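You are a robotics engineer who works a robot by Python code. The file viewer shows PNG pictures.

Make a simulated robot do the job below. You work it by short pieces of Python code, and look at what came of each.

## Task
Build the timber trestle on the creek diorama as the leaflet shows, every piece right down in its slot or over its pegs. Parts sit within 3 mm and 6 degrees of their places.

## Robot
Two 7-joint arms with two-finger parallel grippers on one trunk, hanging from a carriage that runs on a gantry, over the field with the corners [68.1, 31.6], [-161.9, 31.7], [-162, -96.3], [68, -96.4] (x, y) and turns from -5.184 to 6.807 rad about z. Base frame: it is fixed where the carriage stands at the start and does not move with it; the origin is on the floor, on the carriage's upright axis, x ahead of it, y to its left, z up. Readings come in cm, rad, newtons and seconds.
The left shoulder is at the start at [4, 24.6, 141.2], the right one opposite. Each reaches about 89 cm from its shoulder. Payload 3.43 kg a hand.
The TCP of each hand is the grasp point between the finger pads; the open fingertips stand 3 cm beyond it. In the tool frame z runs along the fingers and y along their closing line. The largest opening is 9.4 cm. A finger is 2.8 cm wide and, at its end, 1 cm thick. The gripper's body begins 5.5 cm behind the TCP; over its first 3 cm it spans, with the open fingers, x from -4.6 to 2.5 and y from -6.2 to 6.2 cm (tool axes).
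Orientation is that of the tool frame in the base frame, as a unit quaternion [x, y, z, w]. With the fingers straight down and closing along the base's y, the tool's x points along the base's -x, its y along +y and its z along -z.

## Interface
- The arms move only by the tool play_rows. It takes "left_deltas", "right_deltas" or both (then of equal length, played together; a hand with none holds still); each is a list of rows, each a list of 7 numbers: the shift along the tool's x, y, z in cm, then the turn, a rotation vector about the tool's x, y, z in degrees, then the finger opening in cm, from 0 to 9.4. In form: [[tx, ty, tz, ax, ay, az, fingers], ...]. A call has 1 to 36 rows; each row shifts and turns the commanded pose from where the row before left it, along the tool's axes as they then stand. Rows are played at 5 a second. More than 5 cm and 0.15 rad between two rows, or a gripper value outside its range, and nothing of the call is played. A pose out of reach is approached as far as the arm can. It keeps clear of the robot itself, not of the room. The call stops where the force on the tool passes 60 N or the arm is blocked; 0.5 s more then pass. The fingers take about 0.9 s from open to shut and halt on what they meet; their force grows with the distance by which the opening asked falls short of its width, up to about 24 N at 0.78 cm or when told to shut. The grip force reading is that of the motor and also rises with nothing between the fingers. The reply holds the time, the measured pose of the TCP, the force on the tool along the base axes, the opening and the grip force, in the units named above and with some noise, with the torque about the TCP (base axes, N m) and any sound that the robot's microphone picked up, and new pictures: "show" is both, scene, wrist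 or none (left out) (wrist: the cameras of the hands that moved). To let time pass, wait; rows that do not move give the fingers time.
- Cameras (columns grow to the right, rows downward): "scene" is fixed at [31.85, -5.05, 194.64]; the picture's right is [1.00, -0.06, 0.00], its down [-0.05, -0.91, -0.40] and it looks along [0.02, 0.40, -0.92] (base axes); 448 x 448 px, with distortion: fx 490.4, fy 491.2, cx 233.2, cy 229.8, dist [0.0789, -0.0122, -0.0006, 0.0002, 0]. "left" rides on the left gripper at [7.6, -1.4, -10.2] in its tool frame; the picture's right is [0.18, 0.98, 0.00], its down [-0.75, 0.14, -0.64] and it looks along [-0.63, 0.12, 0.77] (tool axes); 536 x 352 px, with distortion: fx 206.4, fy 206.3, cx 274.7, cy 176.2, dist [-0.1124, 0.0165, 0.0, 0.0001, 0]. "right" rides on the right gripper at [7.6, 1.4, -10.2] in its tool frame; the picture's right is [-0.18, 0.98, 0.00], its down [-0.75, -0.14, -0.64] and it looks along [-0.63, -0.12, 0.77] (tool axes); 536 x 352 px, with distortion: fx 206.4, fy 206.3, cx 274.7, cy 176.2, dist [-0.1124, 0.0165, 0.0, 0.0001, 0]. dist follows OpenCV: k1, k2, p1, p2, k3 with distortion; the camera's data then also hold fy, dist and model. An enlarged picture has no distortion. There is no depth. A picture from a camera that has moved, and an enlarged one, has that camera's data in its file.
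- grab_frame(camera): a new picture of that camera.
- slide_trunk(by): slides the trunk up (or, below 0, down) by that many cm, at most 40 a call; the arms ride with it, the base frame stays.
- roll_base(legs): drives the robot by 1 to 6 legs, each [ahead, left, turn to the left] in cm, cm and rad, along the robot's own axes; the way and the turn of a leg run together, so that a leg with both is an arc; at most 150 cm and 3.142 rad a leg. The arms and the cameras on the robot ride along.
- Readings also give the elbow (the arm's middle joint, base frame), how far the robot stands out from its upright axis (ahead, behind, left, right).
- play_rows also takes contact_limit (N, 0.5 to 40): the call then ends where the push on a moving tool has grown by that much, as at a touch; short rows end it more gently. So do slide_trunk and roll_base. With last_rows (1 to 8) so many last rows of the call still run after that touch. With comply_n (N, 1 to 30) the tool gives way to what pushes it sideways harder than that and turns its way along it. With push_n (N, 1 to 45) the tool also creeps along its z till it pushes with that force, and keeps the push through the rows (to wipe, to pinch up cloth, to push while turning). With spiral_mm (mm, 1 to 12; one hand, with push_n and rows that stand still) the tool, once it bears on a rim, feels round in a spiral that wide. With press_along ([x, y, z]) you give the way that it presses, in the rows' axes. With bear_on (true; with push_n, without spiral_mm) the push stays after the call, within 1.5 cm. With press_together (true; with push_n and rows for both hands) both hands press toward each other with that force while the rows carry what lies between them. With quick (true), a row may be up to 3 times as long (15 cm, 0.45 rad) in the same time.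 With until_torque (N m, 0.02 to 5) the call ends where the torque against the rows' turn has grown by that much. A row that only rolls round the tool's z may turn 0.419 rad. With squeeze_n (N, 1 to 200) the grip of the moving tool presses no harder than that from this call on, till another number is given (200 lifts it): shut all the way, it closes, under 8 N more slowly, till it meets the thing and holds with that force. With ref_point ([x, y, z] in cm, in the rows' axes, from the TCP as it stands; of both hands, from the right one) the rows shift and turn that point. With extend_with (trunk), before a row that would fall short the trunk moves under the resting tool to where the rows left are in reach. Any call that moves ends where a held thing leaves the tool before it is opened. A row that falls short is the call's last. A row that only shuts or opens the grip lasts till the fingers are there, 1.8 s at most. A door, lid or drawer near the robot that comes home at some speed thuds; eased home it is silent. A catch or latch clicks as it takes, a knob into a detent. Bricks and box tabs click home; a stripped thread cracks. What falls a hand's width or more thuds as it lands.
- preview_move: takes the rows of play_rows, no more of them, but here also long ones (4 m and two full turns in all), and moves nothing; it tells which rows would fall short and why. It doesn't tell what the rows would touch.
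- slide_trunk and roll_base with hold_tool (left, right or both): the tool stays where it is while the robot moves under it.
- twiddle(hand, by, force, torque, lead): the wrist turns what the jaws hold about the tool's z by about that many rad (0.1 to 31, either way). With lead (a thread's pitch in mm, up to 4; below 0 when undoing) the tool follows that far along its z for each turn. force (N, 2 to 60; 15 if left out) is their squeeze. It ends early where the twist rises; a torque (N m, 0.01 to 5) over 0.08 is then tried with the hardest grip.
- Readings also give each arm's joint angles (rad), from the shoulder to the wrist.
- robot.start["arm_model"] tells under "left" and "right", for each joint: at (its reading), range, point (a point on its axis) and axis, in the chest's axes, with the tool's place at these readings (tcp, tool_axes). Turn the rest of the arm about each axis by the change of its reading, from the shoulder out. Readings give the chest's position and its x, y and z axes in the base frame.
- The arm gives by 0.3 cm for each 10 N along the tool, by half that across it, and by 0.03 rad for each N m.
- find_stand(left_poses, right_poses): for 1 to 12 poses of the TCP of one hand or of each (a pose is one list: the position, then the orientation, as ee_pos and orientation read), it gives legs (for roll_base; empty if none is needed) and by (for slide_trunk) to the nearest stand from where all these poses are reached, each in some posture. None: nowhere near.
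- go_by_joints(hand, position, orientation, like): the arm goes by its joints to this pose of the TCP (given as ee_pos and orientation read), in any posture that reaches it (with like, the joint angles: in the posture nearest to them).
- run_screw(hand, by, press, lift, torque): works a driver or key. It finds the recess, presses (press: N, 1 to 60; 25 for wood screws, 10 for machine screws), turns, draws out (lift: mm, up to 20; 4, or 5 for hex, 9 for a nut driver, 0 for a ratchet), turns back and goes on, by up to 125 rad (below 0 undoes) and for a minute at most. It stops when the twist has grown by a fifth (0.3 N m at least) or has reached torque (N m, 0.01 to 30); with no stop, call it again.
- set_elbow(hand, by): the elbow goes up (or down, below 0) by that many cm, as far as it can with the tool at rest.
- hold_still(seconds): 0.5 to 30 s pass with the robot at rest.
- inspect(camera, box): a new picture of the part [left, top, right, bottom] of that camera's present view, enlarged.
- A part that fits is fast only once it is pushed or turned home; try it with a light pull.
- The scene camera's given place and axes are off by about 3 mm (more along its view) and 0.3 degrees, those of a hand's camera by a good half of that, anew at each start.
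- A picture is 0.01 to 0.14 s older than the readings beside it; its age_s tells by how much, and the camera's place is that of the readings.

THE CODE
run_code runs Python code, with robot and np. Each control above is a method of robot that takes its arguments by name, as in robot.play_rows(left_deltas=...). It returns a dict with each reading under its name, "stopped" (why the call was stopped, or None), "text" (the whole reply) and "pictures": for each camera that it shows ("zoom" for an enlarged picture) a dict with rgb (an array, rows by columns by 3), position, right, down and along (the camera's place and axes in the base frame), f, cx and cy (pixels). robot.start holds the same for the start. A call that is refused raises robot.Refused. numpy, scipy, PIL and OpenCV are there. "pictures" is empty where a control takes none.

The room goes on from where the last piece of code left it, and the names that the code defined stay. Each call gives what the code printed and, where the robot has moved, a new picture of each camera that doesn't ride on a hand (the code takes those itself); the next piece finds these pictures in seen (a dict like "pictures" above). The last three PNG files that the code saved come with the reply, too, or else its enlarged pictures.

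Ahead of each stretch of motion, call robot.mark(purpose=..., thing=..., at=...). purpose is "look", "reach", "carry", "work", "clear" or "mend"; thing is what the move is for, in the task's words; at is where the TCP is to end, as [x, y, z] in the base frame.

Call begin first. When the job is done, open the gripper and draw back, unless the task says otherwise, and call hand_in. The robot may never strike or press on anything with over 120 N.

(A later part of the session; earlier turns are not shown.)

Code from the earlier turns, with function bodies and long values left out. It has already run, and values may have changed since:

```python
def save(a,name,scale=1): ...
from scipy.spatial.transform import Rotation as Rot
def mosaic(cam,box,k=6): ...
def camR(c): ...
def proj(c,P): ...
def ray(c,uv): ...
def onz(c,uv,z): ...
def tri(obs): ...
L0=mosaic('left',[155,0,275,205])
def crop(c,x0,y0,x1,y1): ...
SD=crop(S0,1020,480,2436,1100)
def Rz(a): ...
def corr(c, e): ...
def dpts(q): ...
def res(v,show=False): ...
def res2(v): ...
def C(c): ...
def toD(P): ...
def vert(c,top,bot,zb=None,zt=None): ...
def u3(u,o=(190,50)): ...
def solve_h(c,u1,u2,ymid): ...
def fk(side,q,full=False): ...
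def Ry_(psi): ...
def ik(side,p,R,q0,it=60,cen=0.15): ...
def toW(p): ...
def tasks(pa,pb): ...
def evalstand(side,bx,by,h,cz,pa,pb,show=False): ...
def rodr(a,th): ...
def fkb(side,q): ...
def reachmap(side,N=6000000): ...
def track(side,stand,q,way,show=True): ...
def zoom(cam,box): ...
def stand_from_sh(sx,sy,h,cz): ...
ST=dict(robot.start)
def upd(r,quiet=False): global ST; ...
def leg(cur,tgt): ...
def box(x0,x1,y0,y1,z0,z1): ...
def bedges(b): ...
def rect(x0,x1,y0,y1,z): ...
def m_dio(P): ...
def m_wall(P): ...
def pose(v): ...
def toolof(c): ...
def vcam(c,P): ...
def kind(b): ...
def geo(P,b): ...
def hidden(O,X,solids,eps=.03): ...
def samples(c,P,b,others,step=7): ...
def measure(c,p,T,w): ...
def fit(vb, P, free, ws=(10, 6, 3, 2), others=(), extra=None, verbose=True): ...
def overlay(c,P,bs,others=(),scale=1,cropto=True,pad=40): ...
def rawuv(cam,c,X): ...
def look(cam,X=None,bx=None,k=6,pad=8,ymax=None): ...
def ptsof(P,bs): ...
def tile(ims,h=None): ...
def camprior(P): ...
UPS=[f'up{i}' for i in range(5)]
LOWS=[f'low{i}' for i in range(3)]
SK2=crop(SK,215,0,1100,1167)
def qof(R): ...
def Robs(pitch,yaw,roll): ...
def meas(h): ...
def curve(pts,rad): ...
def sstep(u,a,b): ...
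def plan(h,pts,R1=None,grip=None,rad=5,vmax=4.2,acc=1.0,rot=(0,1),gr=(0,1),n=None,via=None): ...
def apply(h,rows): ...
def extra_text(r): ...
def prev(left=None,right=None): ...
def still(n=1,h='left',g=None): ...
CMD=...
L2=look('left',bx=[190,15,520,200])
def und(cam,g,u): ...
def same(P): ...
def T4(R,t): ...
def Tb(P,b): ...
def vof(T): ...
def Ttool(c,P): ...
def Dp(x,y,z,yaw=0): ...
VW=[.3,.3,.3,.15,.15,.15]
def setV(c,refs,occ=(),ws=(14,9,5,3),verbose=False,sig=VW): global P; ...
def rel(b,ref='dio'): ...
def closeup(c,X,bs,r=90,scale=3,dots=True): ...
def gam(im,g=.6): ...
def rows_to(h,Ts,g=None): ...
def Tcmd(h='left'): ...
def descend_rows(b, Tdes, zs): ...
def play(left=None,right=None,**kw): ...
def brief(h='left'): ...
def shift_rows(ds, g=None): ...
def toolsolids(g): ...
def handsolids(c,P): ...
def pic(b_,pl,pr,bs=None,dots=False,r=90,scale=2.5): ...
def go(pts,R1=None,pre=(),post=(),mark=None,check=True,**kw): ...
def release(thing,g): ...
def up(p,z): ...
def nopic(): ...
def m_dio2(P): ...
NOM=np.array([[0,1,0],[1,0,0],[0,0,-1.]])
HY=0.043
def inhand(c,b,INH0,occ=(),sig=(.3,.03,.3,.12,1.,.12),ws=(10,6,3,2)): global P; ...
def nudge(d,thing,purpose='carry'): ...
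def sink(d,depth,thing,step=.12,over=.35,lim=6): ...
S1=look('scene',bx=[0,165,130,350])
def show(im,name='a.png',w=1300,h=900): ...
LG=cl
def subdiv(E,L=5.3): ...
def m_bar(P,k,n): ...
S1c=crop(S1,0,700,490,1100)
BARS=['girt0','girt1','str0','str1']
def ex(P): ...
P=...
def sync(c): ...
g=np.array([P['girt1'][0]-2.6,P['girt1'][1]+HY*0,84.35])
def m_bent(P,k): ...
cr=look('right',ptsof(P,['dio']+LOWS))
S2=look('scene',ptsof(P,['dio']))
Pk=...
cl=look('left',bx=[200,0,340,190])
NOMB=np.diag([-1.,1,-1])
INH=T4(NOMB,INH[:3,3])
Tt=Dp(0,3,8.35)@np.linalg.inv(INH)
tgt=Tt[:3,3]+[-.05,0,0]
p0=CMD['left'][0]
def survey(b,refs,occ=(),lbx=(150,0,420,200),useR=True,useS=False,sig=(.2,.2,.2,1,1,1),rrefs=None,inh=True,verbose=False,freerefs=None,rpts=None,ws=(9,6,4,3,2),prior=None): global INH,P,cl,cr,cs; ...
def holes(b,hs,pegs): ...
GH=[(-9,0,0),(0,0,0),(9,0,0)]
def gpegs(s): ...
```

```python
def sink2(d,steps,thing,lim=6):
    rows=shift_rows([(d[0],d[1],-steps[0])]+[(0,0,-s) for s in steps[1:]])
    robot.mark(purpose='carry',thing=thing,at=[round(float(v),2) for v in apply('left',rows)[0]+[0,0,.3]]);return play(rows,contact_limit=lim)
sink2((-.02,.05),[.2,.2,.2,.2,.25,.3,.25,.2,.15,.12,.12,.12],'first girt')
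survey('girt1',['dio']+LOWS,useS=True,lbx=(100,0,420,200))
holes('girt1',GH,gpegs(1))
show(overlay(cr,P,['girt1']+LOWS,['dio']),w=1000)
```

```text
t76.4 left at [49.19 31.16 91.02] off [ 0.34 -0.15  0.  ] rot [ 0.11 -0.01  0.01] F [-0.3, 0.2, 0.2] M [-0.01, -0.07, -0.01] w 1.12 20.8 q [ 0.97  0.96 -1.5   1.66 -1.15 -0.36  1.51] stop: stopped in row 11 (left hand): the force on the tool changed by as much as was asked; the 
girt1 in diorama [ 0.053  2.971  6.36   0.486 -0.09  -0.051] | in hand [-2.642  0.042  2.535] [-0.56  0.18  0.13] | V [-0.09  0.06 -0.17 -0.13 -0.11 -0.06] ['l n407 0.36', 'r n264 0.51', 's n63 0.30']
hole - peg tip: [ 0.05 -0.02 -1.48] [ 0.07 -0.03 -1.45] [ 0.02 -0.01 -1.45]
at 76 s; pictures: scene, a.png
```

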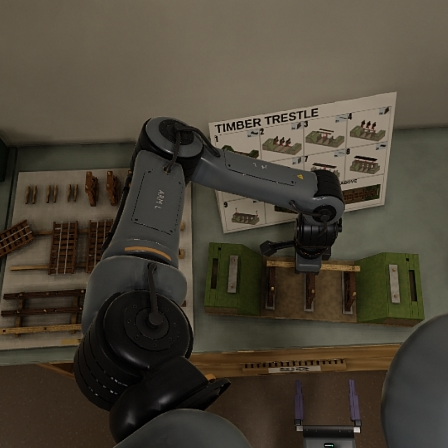

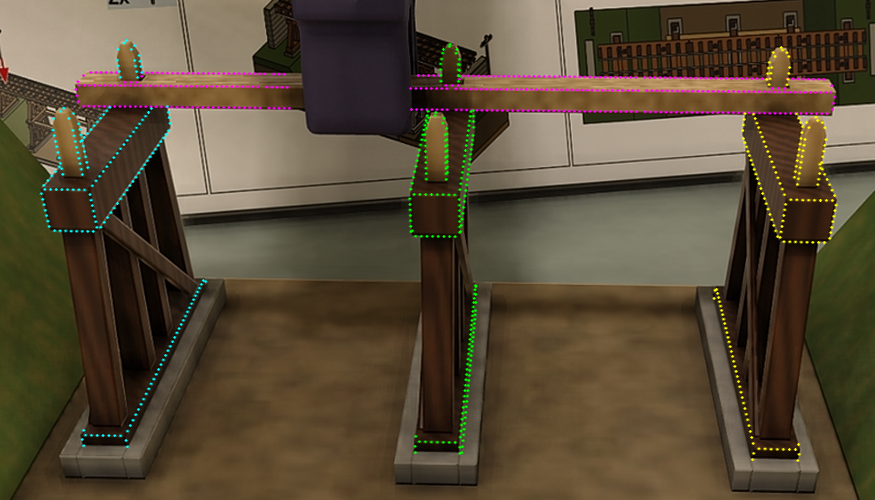

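```python
def sync(c):
    t=Ttool(c,P)[:3,3];p=CMD['left'][0];CMD['left']=(np.r_[(t[:2]+p[:2])/2,t[2]],CMD['left'][1])
sync(cl);release('first girt',2.8);P['Gh']=.58;P['girt1']=vof(Dp(0.02,2.99,6.3))
g=np.array([P['girt0'][0]-2.6,P['girt0'][1],84.35]);p0=CMD['left'][0]
go([up(p0,98),up(g,97),g],Ry_(0),rad=[4,8],rot=(.2,.8),post=[.3],mark=('reach','second girt'))
cl=look('left',bx=[200,0,340,190]);P['V'+cl['id']]=np.zeros(6);nopic()
INH=inhand(cl,'girt0',T4(NOMB,[-2.6,HY,2.6]),sig=(.3,.03,.3,.3,.3,.15))
assert 1.0<ST['left_grip_width']<1.3 and 2.1<INH[2,3]<2.95
INH=T4(NOMB,INH[:3,3]);Tt=Dp(0,-3,8.35)@np.linalg.inv(INH);tgt=Tt[:3,3]+[-.05,0,0];p0=CMD['left'][0]
go([up(p0,97),up(tgt,98),tgt],Ry_(P['dio'][5]),rad=[7,5],rot=(.2,.8),mark=('carry','second girt'))
survey('girt0',['dio','girt1']+LOWS,useS=True,lbx=(150,0,470,200))
holes('girt0',GH,gpegs(-1))
show(overlay(cr,P,['girt0','girt1']+LOWS,['dio']),w=1000)
```

```text
TEXT: left_mean force: [-0.15, -0.07, 0.48] | right_mean force: [-0.13, -0.03, 0.11]
t76.9 left at [49.19 31.16 91.01] off [ 0.3  -0.11  0.1 ] rot [ 0.11 -0.01  0.01] F [0.2, 0.0, -0.4] M [0.01, -0.02, -0.01] w 2.8 0.0 q [ 0.97  0.96 -1.5   1.66 -1.15 -0.36  1.51] stop: 
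t82.7 left at [-12.44  21.77  84.47] off [0.05 0.27 0.12] rot [ 0.23  0.11 -0.23] F [0.4, -0.8, -0.8] M [-0.02, -0.01, 0.0] w 1.11 21.8 q [ 0.06  1.4  -2.34  1.54  0.71 -0.16  1.04] stop: 
girt0 in hand [-2.534  0.047  2.866] [0.1  0.26 0.19] n 419 med 0.15
t87.5 left at [48.53 25.22 93.24] off [ 0.25 -0.07 -0.01] rot [ 0.01  0.23 -0.1 ] F [0.0, 0.0, -0.2] M [0.01, -0.04, -0.01] w 1.11 21.4 q [ 0.92  0.95 -1.44  1.85 -1.27 -0.45  1.71] stop: 
girt0 in diorama [-0.058 -2.987  8.254 -0.247  0.206 -0.118] | in hand [-2.547  0.042  2.867] [ 0.04 -0.02  0.13] | V [-0.15 -0.03 -0.03 -0.22  0.06 -0.06] ['l n412 0.20', 'r n331 1.02', 's n43 0.29']
hole - peg tip: [-0.04  0.03  0.47] [-0.05  0.01  0.44] [-0.1   0.02  0.4 ]
at 88 s; pictures: scene, a.png
```

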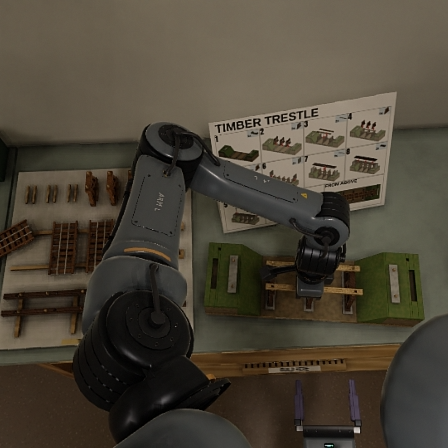

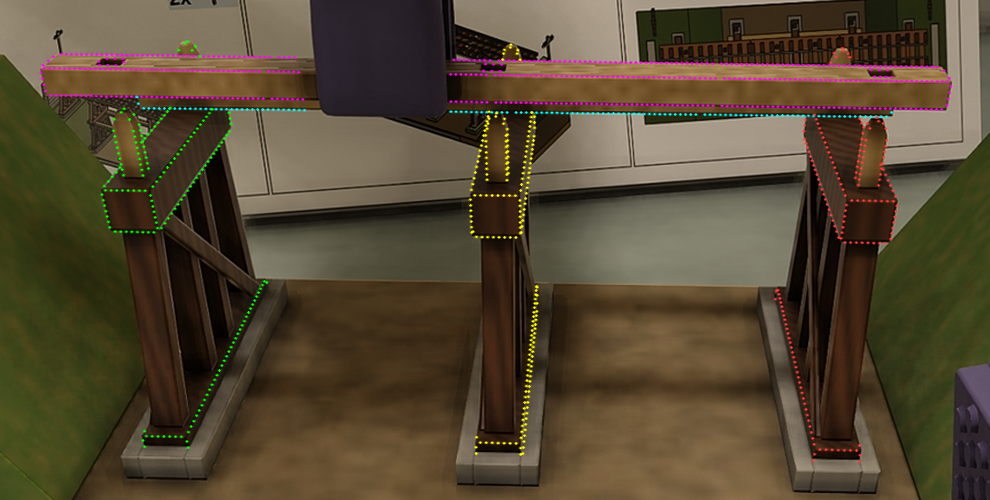

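```python
sink2((.05,-.01),[.2,.2,.2,.2,.25,.3,.25,.2,.15,.12,.12,.12],'second girt')
survey('girt0',['dio','girt1']+LOWS,useS=True,lbx=(150,0,470,200),freerefs={'Gh':.1},verbose=True)
holes('girt0',GH,gpegs(-1))
show(overlay(cr,P,['girt0','girt1']+LOWS,['dio']),w=1200)
```

```text
t90.6 left at [48.59 25.2  91.3 ] off [ 0.26 -0.07  0.  ] rot [-0.11  0.01 -0.22] F [0.0, 0.2, 0.7] M [0.0, -0.02, -0.01] w 1.11 21.8 q [ 0.9   0.93 -1.45  1.8  -1.22 -0.47  1.66] stop: stopped in row 12 (left hand): the force on the tool changed by as much as was asked; the 
l51/dio n404 med0.37 in88%  l51/girt1 n485 med0.78 in62%  l51/low0 n551 med0.85 in56%  l51/low1 n54 med1.46 in37%  l51/low2 n4 med1.70 in25%
  Vl51 [-0.078 -0.049 -0.13  -0.27  -0.233  0.03 ] +- [0.002 0.004 0.004 0.029 0.016 0.016]
l51/dio n410 med0.37 in94%  l51/girt1 n480 med0.46 in72%  l51/low0 n546 med0.74 in62%  l51/low1 n50 med1.34 in40%  l51/low2 n4 med0.49 in100%  l51/girt0 n413 med0.24 in89%  r52/dio n720 med0.35 in86%  r52/girt1 n242 med0.62 in71%  r52/low0 n106 med0.74 in61%  r52/low1 n125 med0.59 in72%  r52/low2 n102 med0.53 in87%  r52/girt0 n302 med0.47 in68%  s53/girt0 n44 med0.26 in100%
  girt0 [50.909 25.064 88.345 -0.354  0.048 -6.706] +- [0.002 0.004 0.005 0.232 0.029 0.027]
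  Vl51 [-0.08  -0.051 -0.125 -0.264 -0.249  0.015] +- [0.002 0.003 0.004 0.027 0.015 0.014]
  Vr52 [-0.022 -0.029 -0.016 -0.051 -0.092 -0.115] +- [0.012 0.008 0.011 0.024 0.008 0.026]
  Gh 0.596(0.003)
girt0 in diorama [ 0.056 -2.982  6.314 -0.354  0.048 -0.272] | in hand [-2.547  0.042  2.918] [0.05 0.25 0.15] | V [-0.08 -0.05 -0.12 -0.26 -0.25  0.01] ['l n414 0.24', 'r n302 0.49', 's n44 0.26']
hole - peg tip: [ 0.08  0.06 -1.49] [ 0.06  0.01 -1.5 ] [ 0.02  0.   -1.51]
at 91 s; pictures: scene, a.png
```

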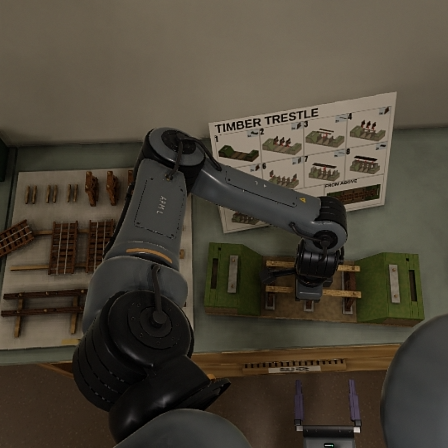

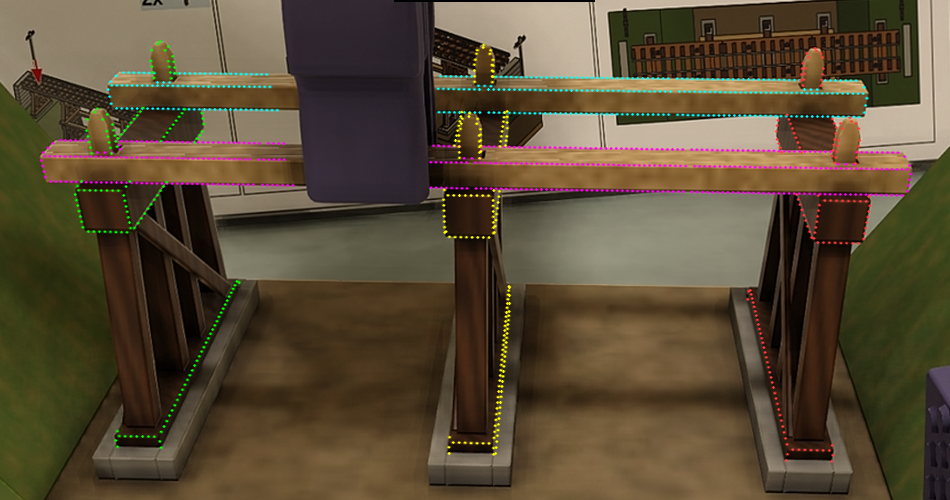

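```python
sync(cl);release('second girt',3.4);P['Gh']=.6;P['girt0']=vof(Dp(0.02,-2.99,6.3))
P.update(UH=6.,Uph=.95,Utp=.3,Utw=.127)
for b in UPS: P[b][2]=80.82
def fetch_bent(b,thing,way,zc=101):
    global INH,cl
    g=np.r_[P[b][:2],P[b][2]+6.8]+[.05,-.05,0];p0=CMD['left'][0]
    go([up(p0,zc)]+way+[up(g,100),g],Ry_(-90),rad=[4]+[10]*len(way)+[6],rot=(.15,.8),post=[.3],mark=('reach',thing))
    cl=look('left',ptsof(P,[b]),pad=14);P['V'+cl['id']]=np.zeros(6);nopic()
    I0=np.linalg.inv(Ttool(cl,P))@Tb(P,b)
    INH=inhand(cl,b,T4(NOM,[I0[0,3],HY,I0[2,3]]),ws=(16,10,6,3,2))
    assert 1.0<ST['left_grip_width']<1.3
    INH=T4(NOM,INH[:3,3])
def carry_bent(b,thing,x,z,way,zc=102):
    Tt=Dp(x,0,z)@np.linalg.inv(INH);tgt=Tt[:3,3]+[-.05,0,0];p0=CMD['left'][0]
    go([up(p0,zc)]+way+[up(tgt,zc+1),tgt],Ry_(-90+P['dio'][5]),rad=[8]+[10]*len(way)+[4],rot=(.2,.8),mark=('carry',thing))
fetch_bent('up2','first upper bent',[(20,35,101)],99)
carry_bent('up2','first upper bent',9,8.35,[(22,36,102)])
BUILT=LOWS+['girt0','girt1']
survey('up2',['dio']+BUILT,lbx=(60,0,400,200),verbose=True)
UHo=[(0,-3,0),(0,3,0)]
def upegs(b): return [(b,(0,3*s,P['LH']+P['Lph'])) for s in(-1,1)]
holes('up2',UHo,upegs('low2'))
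show(tile([overlay(cl,P,['up2','low2','girt1'],BUILT+['dio']),overlay(cr,P,['up2','low2'],BUILT+['dio'])],700),w=1400)
```

```text
TEXT: left_mean force: [0.1, -0.21, 0.17] | right_mean force: [0.28, 0.06, 0.08]
t91.3 left at [48.59 25.21 91.3 ] off [ 0.24 -0.09  0.05] rot [-0.   -0.   -0.22] F [0.6, 0.0, 0.0] M [-0.03, 0.02, 0.0] w 3.42 0.1 q [ 0.9   0.93 -1.45  1.8  -1.22 -0.47  1.66] stop: 
t97.4 left at [ 9.14 56.64 87.96] off [0.12 0.02 0.34] rot [0.24 0.41 0.  ] F [-2.4, 0.3, -0.6] M [0.01, 0.1, 0.0] w 1.1 22.0 q [ 0.56  1.44 -1.56  1.   -0.62  0.35 -0.8 ] stop: 
up2 in hand [ 0.14  -0.037  6.649] [ 0.15 -2.65 -0.2 ] n 173 med 0.69
t102.3 left at [60.28 26.74 97.15] off [ 0.18 -0.14  0.12] rot [ 0.26  0.23 -0.05] F [0.1, -0.6, -0.4] M [0.01, 0.02, -0.03] w 1.09 21.2 q [ 1.39  0.66 -1.86  1.57 -1.17 -0.14  0.24] stop: 
l55/dio n973 med0.49 in80%  l55/low0 n415 med0.92 in51%  l55/low1 n325 med1.09 in43%  l55/low2 n239 med1.16 in48%  l55/girt0 n493 med0.97 in53%  l55/girt1 n768 med0.32 in97%
  Vl55 [-0.003  0.153 -0.02  -0.284  0.124  0.074] +- [0.004 0.003 0.003 0.017 0.014 0.007]
l55/dio n961 med0.49 in81%  l55/low0 n381 med0.65 in64%  l55/low1 n314 med0.78 in61%  l55/low2 n235 med0.78 in58%  l55/girt0 n493 med0.91 in55%  l55/girt1 n751 med0.29 in97%  l55/up2 n226 med0.24 in92%  r56/dio n718 med0.28 in85%  r56/low0 n105 med0.74 in66%  r56/low1 n126 med0.55 in75%  r56/low2 n97 med0.44 in92%  r56/girt0 n358 med0.84 in55%  r56/girt1 n296 med0.66 in61%  r56/up2 n64 med0.76 in62%
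  up2 [60.269 27.281 90.491  0.839  0.391 -6.371] +- [0.004 0.006 0.009 0.052 0.038 0.057]
  Vl55 [-0.01   0.16  -0.018 -0.32   0.109  0.078] +- [0.004 0.003 0.003 0.017 0.013 0.007]
  Vr56 [ 0.004 -0.046 -0.021 -0.026 -0.063 -0.072] +- [0.012 0.007 0.01  0.022 0.007 0.025]
up2 in diorama [9.108 0.269 8.461 0.839 0.391 0.063] | in hand [0.253 0.001 6.628] [ 0.22  1.02 -0.01] | V [-0.01  0.16 -0.02 -0.32  0.11  0.08] ['l n226 0.25', 'r n63 0.74']
hole - peg tip: [0.07 0.3  0.6 ] [0.07 0.3  0.68]
at 102 s; pictures: scene, a.png
```

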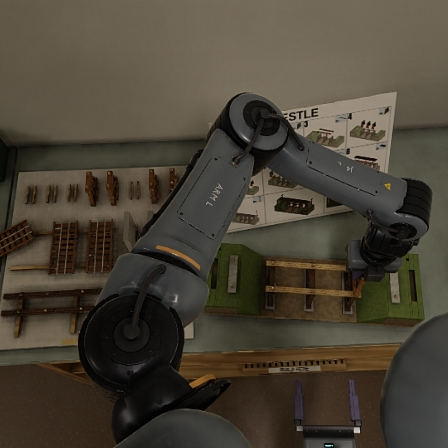

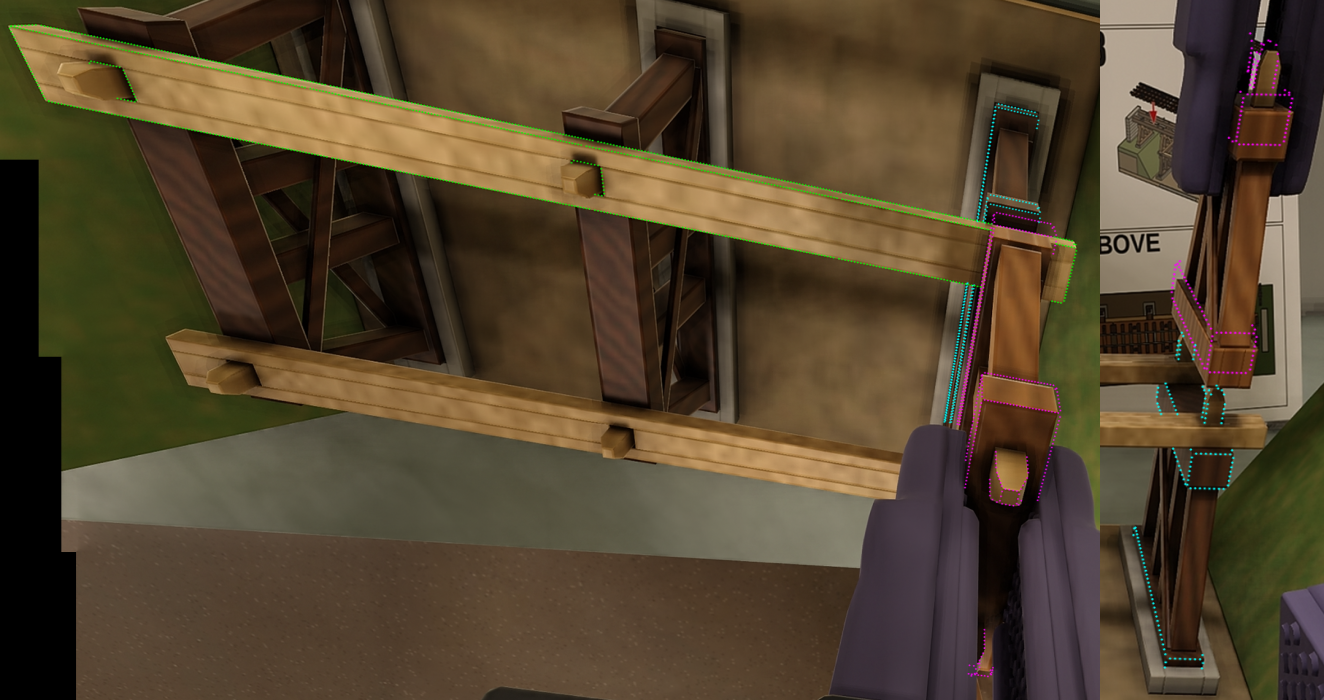

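```python
def score(vb,P,b):
    s=0;n=0
    for c,oc in vb:
        ei,ss,p,T=samples(c,P,b,[b]+list(oc))
        if len(ei):
            m,N,wt=measure(c,p,T,2);r=np.abs(((p-m)*N).sum(1));w=1/np.sqrt(1+np.bincount(ei)[ei]/6);s+=(w*wt*np.exp(-.5*(r/.9)**2)).sum();n+=w.sum()
    return s/max(n,1)
def multi(vb,b,Tt,INH0,offs,sig=(.3,.03,.3,.15,.5,.15),ws=(12,7,4,2)):
    global P
    best=[]
    for o in offs:
        I=INH0.copy();I[:3,3]+=o;Pm=dict(P);Pm[b]=vof(Tt@I)
        def ex(P_):
            D=np.linalg.inv(Tt)@Tb(P_,b);return np.r_[D[:3,3]-I[:3,3],np.degrees(Rot.from_matrix(D[:3,:3]@I[:3,:3].T).as_rotvec())]/sig
        Pm=fit([(c,[b],oc) for c,oc in vb],Pm,{b:9},ws=ws,extra=ex,verbose=False);best.append((score(vb,Pm,b),Pm[b]))
    best.sort(key=lambda x:-x[0]);P[b]=best[0][1];D=np.linalg.inv(Tt)@Tb(P,b)
    print(b,'multi: scores',np.round([x[0] for x in best],2),'in hand',D[:3,3],np.degrees(Rot.from_matrix(D[:3,:3]@INH0[:3,:3].T).as_rotvec()).round(2))
    return D
OFFS=[(x,0,z) for x in(-.2,0,.2) for z in(-.3,0,.3)]
def refresh(views,bs,occ=(),fixed=('dio',),sig=None,verbose=False):
    global P
    fr={b:(sig or ([.03,.03,.01,.05,.4,.2] if kind(b) in('low','up') else [.05,.05,.02,.1,.05,.2])) for b in bs}
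    fr.update({'V'+c['id']:VW for c in views if c['cam']!='scene'})
    P=fit([(c,list(fixed)+list(bs),occ) for c in views],P,fr,ws=(5,3,2),verbose=verbose)
refresh([cl,cr],BUILT,['up2'])
for b in BUILT: print(b,rel(b))
oc=BUILT+['dio']
INH=multi([(cl,oc),(cr,oc)],'up2',Ttool(cl,P),T4(NOM,[0,HY,7.]),OFFS);print(rel('up2'))
P=fit([(cl,['up2'],oc),(cr,['up2'],oc)],P,{'up2':[.1,.1,.1,.5,.5,.5],'Uph':.1,'Utp':.1,'Uc':.05},ws=(4,3,2));print(rel('up2'))
holes('up2',UHo,upegs('low2'))
show(tile([overlay(cl,P,['up2'],oc),overlay(cr,P,['up2','low2'],oc)],700),w=1400)
```

```text
low0 [-9.012 -0.002 -0.701  0.001  0.107  0.055]
low1 [-0.004 -0.031 -0.7   -0.016  0.064 -0.007]
low2 [ 8.991 -0.03  -0.697  0.011  0.22   0.032]
girt0 [ 0.051 -3.011  6.317  0.048 -0.011 -0.271]
girt1 [ 0.011  2.95   6.312  0.048 -0.036 -0.088]
up2 multi: scores [0.76 0.73 0.72 0.65 0.52 0.51 0.47 0.47 0.37] in hand [-0.068  0.019  6.994] [ 0.35 -0.34  0.03]
[ 9.121 -0.11   8.098 -0.219  0.488 -0.042]
l55/up2 n241 med0.15 in92%  r56/up2 n119 med0.23 in98%
  up2 [60.237 26.902 90.129 -0.226  0.535 -6.485] +- [0.003 0.004 0.004 0.038 0.031 0.038]
  Uph 1.080(0.008), Utp 0.288(0.022), Uc -0.007(0.009)
[ 9.118 -0.111  8.099 -0.226  0.535 -0.051]
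hole - peg tip: [ 0.09 -0.08  0.28] [ 0.1  -0.08  0.26]
at 102 s; pictures: a.png
```

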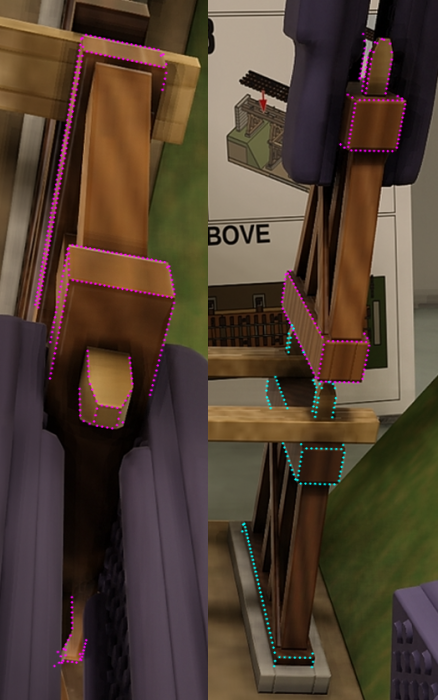

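```python
P['Uc']=0.;INH=np.linalg.inv(Ttool(cl,P))@Tb(P,'up2')
sink2((-.09,.07),[.08,.15,.15,.2,.2,.15,.12,.12,.12,.12,.12],'first upper bent')
survey('up2',['dio']+BUILT,lbx=(60,0,400,200))
holes('up2',UHo,upegs('low2'))
show(tile([overlay(cl,P,['up2'],oc),overlay(cr,P,['up2','low2'],oc)],600),w=1400)
```

```text
t105.0 left at [60.28 26.82 96.06] off [ 0.26 -0.14  0.  ] rot [ 0.17  0.15 -0.05] F [0.3, 0.2, 1.5] M [-0.01, 0.0, -0.01] w 1.09 21.8 q [ 1.37  0.66 -1.87  1.55 -1.15 -0.15  0.22] stop: stopped in row 11 (left hand): the force on the tool changed by as much as was asked; the 
up2 in diorama [ 9.092 -0.064  6.932 -0.042  0.462 -0.116] | in hand [-0.08   0.024  7.05 ] [ 0.37 -0.22  0.07] | V [-0.06  0.08  0.02 -0.03 -0.02 -0.14] ['l n241 0.18', 'r n111 0.29']
hole - peg tip: [ 0.06 -0.03 -0.89] [ 0.08 -0.03 -0.9 ]
at 105 s; pictures: scene, a.png
```

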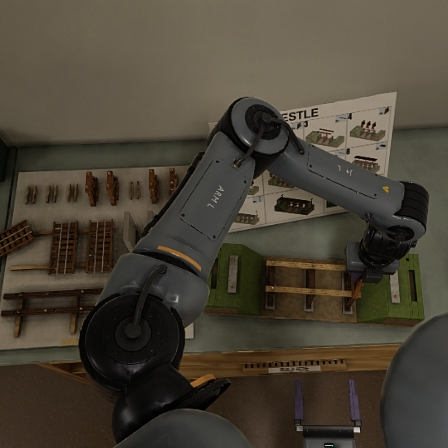

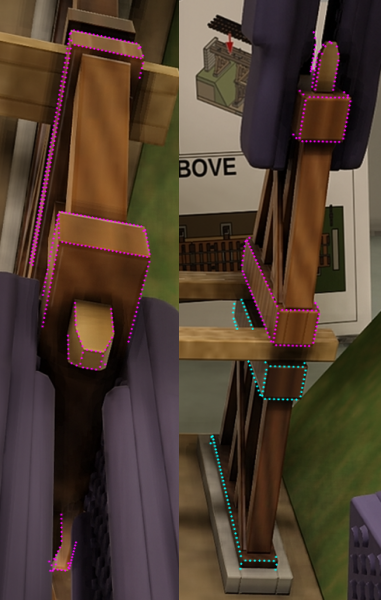

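```python
def fetch_bent(b,thing,way,zc=101):
    global INH,cl
    g=np.r_[P[b][:2],P[b][2]+6.8]+[-.03,0,0];p0=CMD['left'][0]
    go([up(p0,zc)]+way+[up(g,100),g],Ry_(-90),rad=[2.5]+[10]*len(way)+[6],rot=(.15,.8),post=[.3],mark=('reach',thing))
    cl=look('left',ptsof(P,[b]),pad=14);P['V'+cl['id']]=np.zeros(6);nopic()
    I0=np.linalg.inv(Ttool(cl,P))@Tb(P,b)
    INH=multi([(cl,[])],b,Ttool(cl,P),T4(NOM,[I0[0,3],HY,I0[2,3]]),OFFS,sig=(.3,.03,.3,.15,.2,.15))
    assert 1.0<ST['left_grip_width']<1.3
    INH=T4(NOM,INH[:3,3])
sync(cl);release('first upper bent',3.4);P['up2']=vof(Dp(9.03,-.04,6.9));BUILT.append('up2')
fetch_bent('up1','second upper bent',[(20,35,101)],102)
carry_bent('up1','second upper bent',0,8.3,[(22,36,102)])
survey('up1',['dio']+BUILT,lbx=(100,0,450,200))
holes('up1',UHo,upegs('low1'));oc=BUILT+['dio']
show(tile([overlay(cl,P,['up1'],oc),overlay(cr,P,['up1','up2'],oc)],600),w=1400)
```

```text
TEXT: left_mean force: [0.17, -0.39, 0.46] | right_mean force: [0.16, -0.11, 0.04]
t106.0 left at [60.23 26.78 95.94] off [ 0.12 -0.21 -0.07] rot [ 0.17  0.15 -0.05] F [-0.4, -0.9, 0.3] M [0.01, 0.0, 0.0] w 3.43 0.1 q [ 1.37  0.66 -1.87  1.55 -1.15 -0.15  0.22] stop: 
t112.4 left at [ 4.05 56.69 87.94] off [0.31 0.01 0.32] rot [-0.    0.32 -0.16] F [-3.2, 1.4, 0.2] M [0.06, 0.16, 0.05] w 1.09 21.5 q [ 1.    1.44 -2.28  0.97 -0.34  0.5  -0.63] stop: 
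up1 multi: scores [0.66 0.66 0.66 0.54 0.53 0.37 0.31 0.28 0.26] in hand [-0.116 -0.016  7.056] [ 0.79  0.15 -0.14]
t117.9 left at [51.19 27.9  97.64] off [ 0.02 -0.25  0.25] rot [0.1  0.4  0.11] F [-0.7, 0.0, 0.4] M [-0.03, 0.0, -0.02] w 1.09 21.5 q [ 1.34  0.94 -1.81  1.85 -1.2  -0.25  0.22] stop: 
up1 in diorama [-0.046 -0.035  8.387  0.085  0.554  0.294] | in hand [-0.118  0.034  7.058] [ 0.27  0.08 -0.14] | V [ 0.03  0.02  0.01 -0.07  0.02 -0.02] ['l n231 0.33', 'r n112 0.58']
hole - peg tip: [-0.04 -0.01  0.56] [-0.07 -0.01  0.57]
at 118 s; pictures: scene, a.png
```

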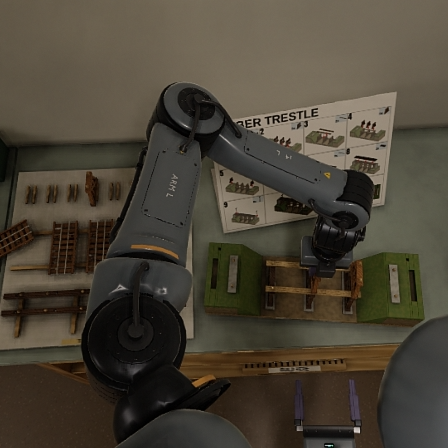

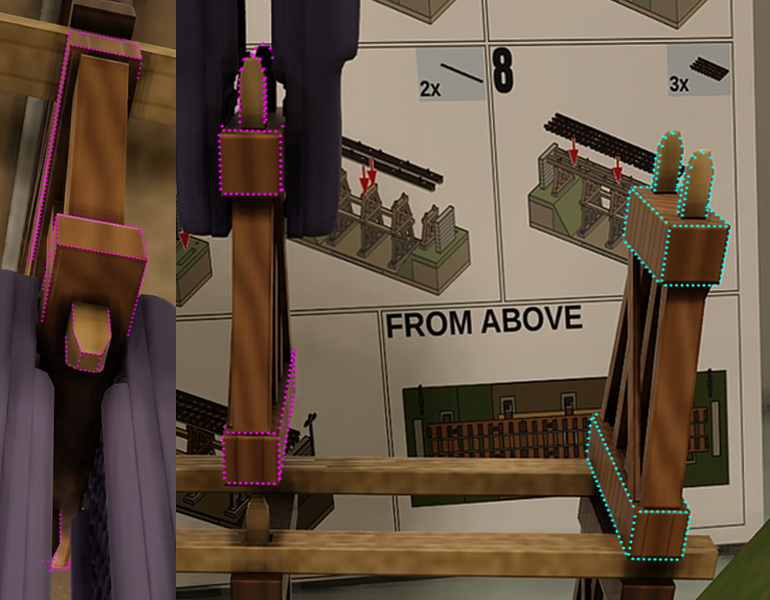

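```python
def steps_for(depth,fine=.12):
    s=[.15];rem=depth-.15
    while rem>.45: d=min(.25,rem-.35);s.append(d);rem-=d
    return s+[fine]*int(np.ceil((rem+.4)/fine))
sink2((.04,.01),steps_for(1.49),'second upper bent')
survey('up1',['dio']+BUILT,lbx=(100,0,450,200));v=rel('up1')
show(tile([overlay(cl,P,['up1'],oc),overlay(cr,P,['up1','up2'],oc)],500),'b.png',w=1400)
assert abs(v[2]-6.9)<.07
sync(cl);release('second upper bent',3.4);P['up1']=vof(Dp(0,-.03,6.9));BUILT.append('up1')
P['up0'][0]-=.12
fetch_bent('up0','third upper bent',[(20,35,101)],102)
carry_bent('up0','third upper bent',-9,8.25,[(22,36,102)])
survey('up0',['dio']+BUILT,lbx=(150,0,480,200))
holes('up0',UHo,upegs('low0'));oc=BUILT+['dio']
show(tile([overlay(cl,P,['up0'],oc),overlay(cr,P,['up0','up1','up2'],oc)],500),w=1400)
```

```text
t120.6 left at [51.46 28.05 96.03] off [ 0.25 -0.1   0.  ] rot [0.02 0.32 0.11] F [0.1, 0.3, 0.0] M [-0.05, -0.01, -0.04] w 1.09 21.0 q [ 1.31  0.92 -1.81  1.82 -1.18 -0.26  0.2 ] stop: stopped in row 11 (left hand): the force on the tool changed by as much as was asked; the 
up1 in diorama [0.044 0.002 6.93  0.063 0.505 0.129] | in hand [-0.127  0.032  7.101] [0.26 0.17 0.05] | V [ 0.01  0.07 -0.01 -0.21 -0.03 -0.01] ['l n234 0.26', 'r n114 0.32']
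TEXT: left_mean force: [0.24, -0.06, 0.13] | right_mean force: [-0.1, -0.27, 0.05]
t121.3 left at [51.3  28.   96.17] off [ 0.07 -0.16  0.11] rot [0.02 0.32 0.11] F [0.2, -0.2, -0.4] M [0.0, -0.01, 0.02] w 3.4 0.1 q [ 1.31  0.92 -1.81  1.82 -1.18 -0.26  0.2 ] stop: 
t127.0 left at [-1.38 56.77 87.72] off [0.2  0.09 0.1 ] rot [ 0.24  0.08 -0.4 ] F [-0.8, 0.2, 0.4] M [0.04, -0.03, 0.0] w 1.1 21.8 q [ 0.73  1.44 -2.17  0.86 -0.15  0.6  -0.57] stop: 
up0 multi: scores [0.65 0.65 0.65 0.65 0.65 0.36 0.29 0.28 0.25] in hand [-0.192  0.066  6.952] [-0.22 -0.21  0.  ]
t131.7 left at [42.07 29.   97.05] off [-0.08 -0.24 -0.18] rot [ 0.26  0.23 -0.05] F [0.4, 0.7, -0.1] M [-0.04, -0.01, 0.0] w 1.1 21.5 q [ 1.09  1.21 -1.58  2.04 -1.22 -0.36  0.1 ] stop: 
up0 in diorama [-9.116 -0.126  8.1   -0.017 -0.143  0.008] | in hand [-0.201  0.091  7.   ] [-0.4  -0.16  0.05] | V [-0.   -0.07 -0.06 -0.01  0.13 -0.1 ] ['l n221 0.29', 'r n122 0.36']
hole - peg tip: [-0.12 -0.12  0.28] [-0.12 -0.12  0.28]
at 132 s; pictures: scene, b.png, a.png
```

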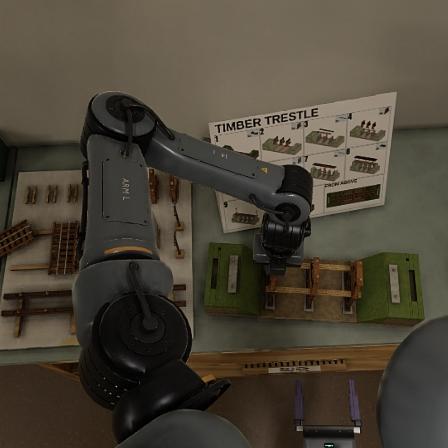

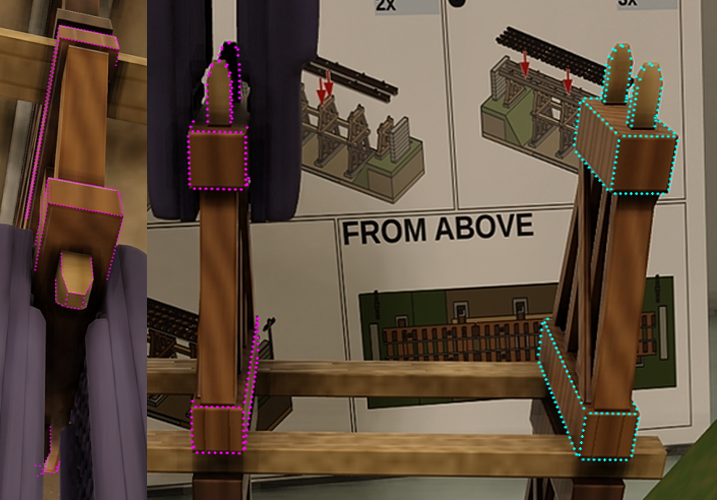

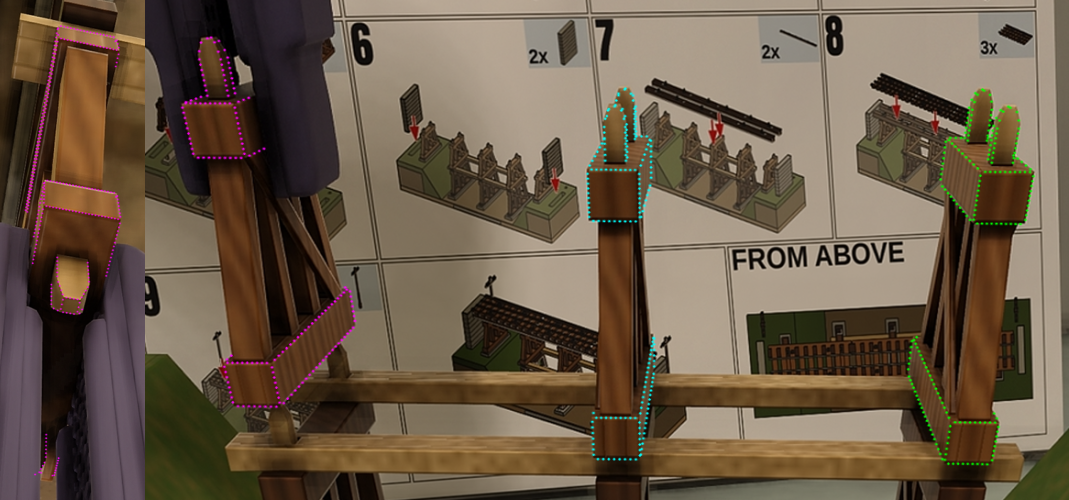

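```python
sink2((.1,.11),[.04]+steps_for(1.16),'third upper bent')
survey('up0',['dio']+BUILT,lbx=(150,0,480,200));v=rel('up0')
holes('up0',UHo,upegs('low0'))
show(tile([overlay(cl,P,['up0'],oc),overlay(cr,P,['up0','up1','up2'],oc)],450),w=1400)
# bank pegs, for the next step
cD=vcam(cr,P);print([ (np.linalg.inv(Tb(P,'dio'))@np.r_[tri([(vcam(SD,P),a),(vcam(L0,P),b)])[0],1])[:3] for a,b in(((219,148),(549,487)),((209,301),(316,411)))])
```

```text
t134.4 left at [42.28 29.21 96.02] off [ 0.02 -0.13  0.  ] rot [0.02 0.32 0.11] F [-0.2, -1.0, 0.7] M [-0.08, 0.0, -0.06] w 1.1 21.2 q [ 1.07  1.2  -1.59  2.   -1.2  -0.36  0.08] stop: stopped in row 11 (left hand): the force on the tool changed by as much as was asked; the 
up0 in diorama [-9.     0.025  6.945  0.098  0.     0.208] | in hand [-0.203  0.075  6.972] [-0.21 -0.28 -0.03] | V [-0.09 -0.14 -0.02  0.42  0.03  0.21] ['l n210 0.21', 'r n112 0.36']
hole - peg tip: [ 0.    0.03 -0.88] [-0.01  0.03 -0.87]
[array([-18.017,   3.001,   7.62 ]), array([-18.009,  -3.046,   7.665])]
at 134 s; pictures: scene, a.png
```

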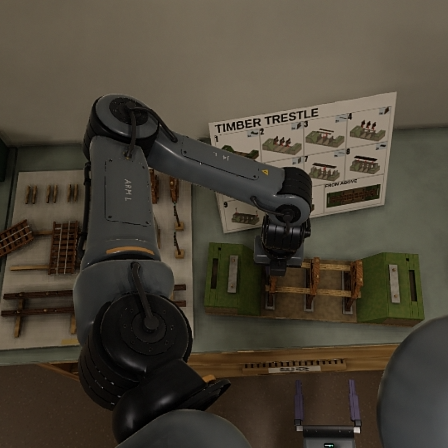

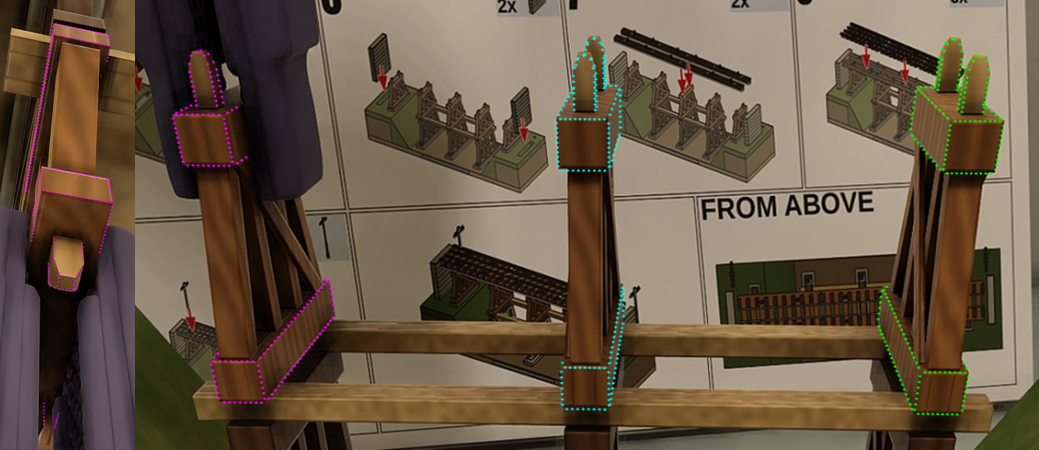

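```python
sync(cl);release('third upper bent',3.4);P['up0']=vof(Dp(-9,0,6.9));BUILT.append('up0')
P['up4'][0]-=.08
fetch_bent('up4','bent for the right bank',[(22,37,102)],102)
Tt=Dp(18,0,8.25)@np.linalg.inv(INH);tgt=Tt[:3,3]+[-.05,.08,0];p0=CMD['left'][0]
go([up(p0,103),(23,36,105.5),up(tgt,105.5),tgt],Ry_(-90+P['dio'][5]),rad=[8,10,5],rot=(.2,.8),mark=('carry','bent for the right bank'))
survey('up4',['dio']+BUILT,lbx=(80,0,400,200));oc=BUILT+['dio']
show(tile([overlay(cl,P,['up4'],oc),overlay(cr,P,['up4','up2'],oc)],500),w=1400)
```

```text
TEXT: left_mean force: [0.1, -0.75, 0.57] | right_mean force: [0.28, -0.21, 0.21]
t135.4 left at [42.32 29.24 96.07] off [ 0.08 -0.04  0.12] rot [0.02 0.32 0.11] F [-0.7, -0.4, -0.5] M [-0.01, 0.0, -0.02] w 3.44 0.1 q [ 1.07  1.2  -1.59  2.   -1.2  -0.36  0.08] stop: 
t140.0 left at [19.56 56.59 87.78] off [ 0.32 -0.06  0.16] rot [ 0.16  0.   -0.24] F [-0.4, 0.8, 0.4] M [-0.03, 0.01, 0.02] w 1.12 21.6 q [ 0.86  1.35 -1.7   1.07 -0.76  0.22 -0.73] stop: 
up4 multi: scores [0.72 0.72 0.72 0.71 0.71 0.39 0.35 0.34 0.26] in hand [-0.029  0.009  6.945] [ 0.52 -0.15 -0.09]
t145.3 left at [68.95 25.79 97.02] off [-0.07 -0.34 -0.21] rot [ 0.16 -0.01 -0.05] F [-0.3, 0.2, -0.3] M [0.01, -0.03, -0.01] w 1.12 21.5 q [ 1.47  0.39 -1.97  1.24 -1.12  0.04  0.22] stop: 
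up4 in diorama [17.886 -0.082  8.049 -0.338  0.363  0.   ] | in hand [-0.054  0.02   6.985] [ 0.35 -0.12  0.17] | V [ 0.05  0.06 -0.06 -0.27  0.09  0.12] ['l n238 0.21', 'r n132 0.42']
at 145 s; pictures: scene, a.png
```

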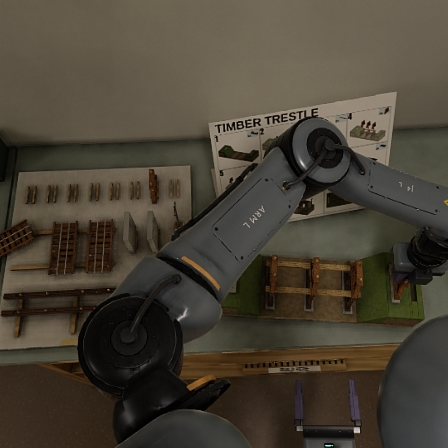

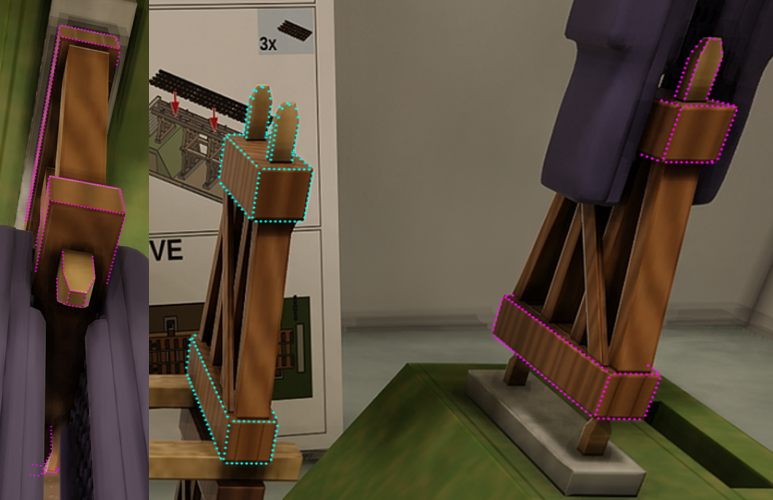

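```python
sink2((.1,.08),[.06]+steps_for(1.06),'bent for the right bank')
survey('up4',['dio']+BUILT,lbx=(80,0,400,200));v=rel('up4')
show(tile([overlay(cl,P,['up4'],oc),overlay(cr,P,['up4'],oc)],450),'b.png',w=1400)
assert abs(v[2]-6.92)<.07
sync(cl);release('bent for the right bank',3.4);P['up4']=vof(Dp(18,0,6.92));BUILT.append('up4')
P['up3'][0]-=.15
fetch_bent('up3','bent for the left bank',[(22,35,102.5)],103)
carry_bent('up3','bent for the left bank',-18,8.3,[(19,37,102)])
survey('up3',['dio']+BUILT,lbx=(130,0,480,200));oc=BUILT+['dio']
show(tile([overlay(cl,P,['up3'],oc),overlay(cr,P,['up3'],oc)],450),w=1400)
```

```text
t147.8 left at [69.25 25.95 95.99] off [ 0.12 -0.24  0.  ] rot [ 0.24 -0.09 -0.05] F [-0.1, -0.4, 0.3] M [0.04, 0.02, 0.03] w 1.12 21.7 q [ 1.44  0.38 -1.98  1.21 -1.1   0.04  0.21] stop: stopped in row 10 (left hand): the force on the tool changed by as much as was asked; the 
up4 in diorama [18.032  0.037  6.94  -0.239  0.289  0.02 ] | in hand [-0.056  0.028  6.982] [ 0.27 -0.16  0.14] | V [-0.16  0.06 -0.12 -0.08  0.12  0.12] ['l n259 0.27', 'r n128 0.30']
TEXT: left_mean force: [-0.42, -0.41, 0.52] | right_mean force: [-0.19, -0.17, 0.15]
t148.7 left at [69.22 26.06 95.96] off [ 0.11 -0.1   0.01] rot [ 0.24 -0.09 -0.05] F [0.3, 0.0, -1.1] M [0.0, 0.0, -0.05] w 3.4 0.0 q [ 1.44  0.38 -1.98  1.21 -1.1   0.04  0.2 ] stop: 
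t154.9 left at [14.14 56.89 87.99] off [0.16 0.22 0.37] rot [ 0.24 -0.08 -0.32] F [0.2, 0.3, -0.1] M [0.01, 0.01, 0.01] w 1.11 21.6 q [ 1.2   1.4  -2.26  1.09 -0.55  0.35 -0.64] stop: 
up3 multi: scores [0.72 0.72 0.72 0.72 0.65 0.36 0.35 0.34 0.32] in hand [-0.278  0.09   7.122] [-0.43 -0.17 -0.01]
t158.7 left at [33.15 30.28 97.59] off [-0.04 -0.06  0.14] rot [ 0.18  0.31 -0.05] F [0.6, -0.3, -0.6] M [-0.02, -0.01, 0.0] w 1.11 21.3 q [ 1.27  1.48 -1.89  2.17 -1.06 -0.36 -0.05] stop: 
up3 in diorama [-18.169   0.052   8.393  -0.084  -0.065  -0.087] | in hand [-0.292  0.097  7.174] [-0.4  -0.11 -0.08] | V [-0.05  0.06 -0.05 -0.12  0.06 -0.06] ['l n225 0.28', 'r n145 0.28']
at 159 s; pictures: scene, b.png, a.png
```

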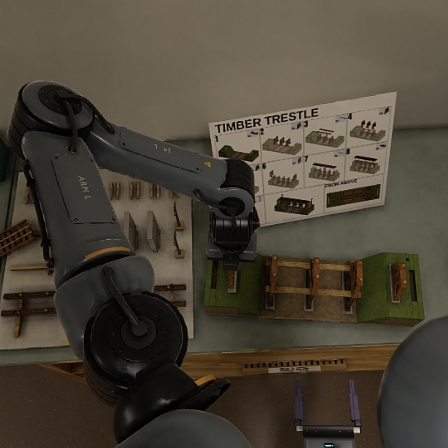

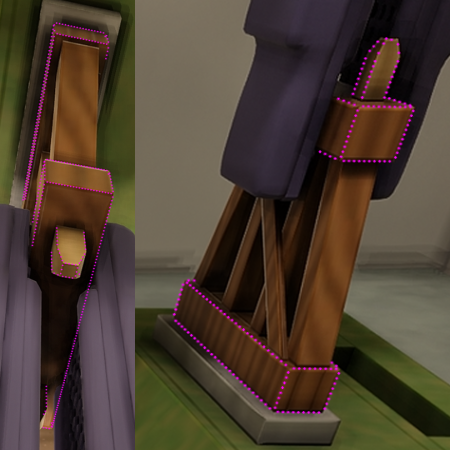

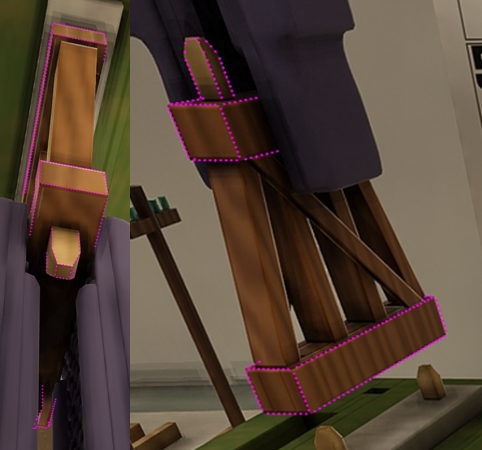

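```python
sink2((.15,-.04),steps_for(1.47),'bent for the left bank')
survey('up3',['dio']+BUILT,lbx=(130,0,480,200));v=rel('up3')
show(tile([overlay(cl,P,['up3'],oc),overlay(cr,P,['up3'],oc)],450),'b.png',w=1400)
assert abs(v[2]-6.92)<.07
sync(cl);release('bent for the left bank',3.4);P['up3']=vof(Dp(-18,0,6.92));BUILT.append('up3')
P['WH']=8.95
for b in('wall0','wall1'): P[b][2]=80.82
def fetch_wall(b,thing,way,zc):
    global INH,cl
    g=np.r_[P[b][:2],P[b][2]+P['WH']+.7]+[-.15,-.05,0];p0=CMD['left'][0]
    go([up(p0,zc)]+way+[up(g,zc),g],Ry_(-90),rad=[2.5]+[10]*len(way)+[6],rot=(.15,.8),post=[.3],mark=('reach',thing))
    cl=look('left',ptsof(P,[b]),pad=14);P['V'+cl['id']]=np.zeros(6);nopic()
    I0=np.linalg.inv(Ttool(cl,P))@Tb(P,b)
    INH=multi([(cl,[])],b,Ttool(cl,P),T4(NOM,[I0[0,3],HY,I0[2,3]]),OFFS,sig=(.3,.05,.3,.3,.2,.15))
    INH=T4(NOM,INH[:3,3]);show(overlay(cl,P,[b]),h=600)
    assert 1.0<ST['left_grip_width']<1.3
fetch_wall('wall1','first abutment wall',[],102)
```

```text
t161.3 left at [33.44 30.27 96.15] off [ 0.1  -0.01  0.  ] rot [ 0.18  0.31 -0.05] F [-0.4, -0.8, 0.7] M [-0.01, 0.02, 0.0] w 1.1 21.7 q [ 1.24  1.45 -1.9   2.14 -1.02 -0.37 -0.07] stop: stopped in row 11 (left hand): the force on the tool changed by as much as was asked; the 
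up3 in diorama [-17.962   0.034   6.94   -0.194   0.182  -0.142] | in hand [-0.3    0.073  7.177] [-0.15 -0.17 -0.03] | V [ 0.02  0.07 -0.08 -0.19  0.11 -0.19] ['l n224 0.31', 'r n135 0.30']
TEXT: left_mean force: [-0.29, -0.8, 0.38] | right_mean force: [-0.2, -0.03, -0.17]
t162.0 left at [33.52 30.33 96.11] off [ 0.18 -0.   -0.04] rot [ 0.18  0.31 -0.05] F [-0.4, 0.7, 0.8] M [-0.02, 0.04, 0.0] w 3.42 0.0 q [ 1.24  1.45 -1.9   2.14 -1.02 -0.37 -0.07] stop: 
t166.1 left at [14.42 42.73 90.59] off [0.06 0.04 0.12] rot [ 0.4   0.08 -0.08] F [0.7, -0.5, -0.2] M [0.02, -0.15, 0.06] w 1.13 22.3 q [ 1.22  1.74 -2.14  1.72 -0.65 -0.07 -0.61] stop: 
wall1 multi: scores [0.71 0.71 0.63 0.61 0.6  0.58 0.57 0.39 0.38] in hand [-0.249  0.12   9.457] [-0.62 -0.43  0.  ]
at 166 s; pictures: scene, b.png, a.png
```

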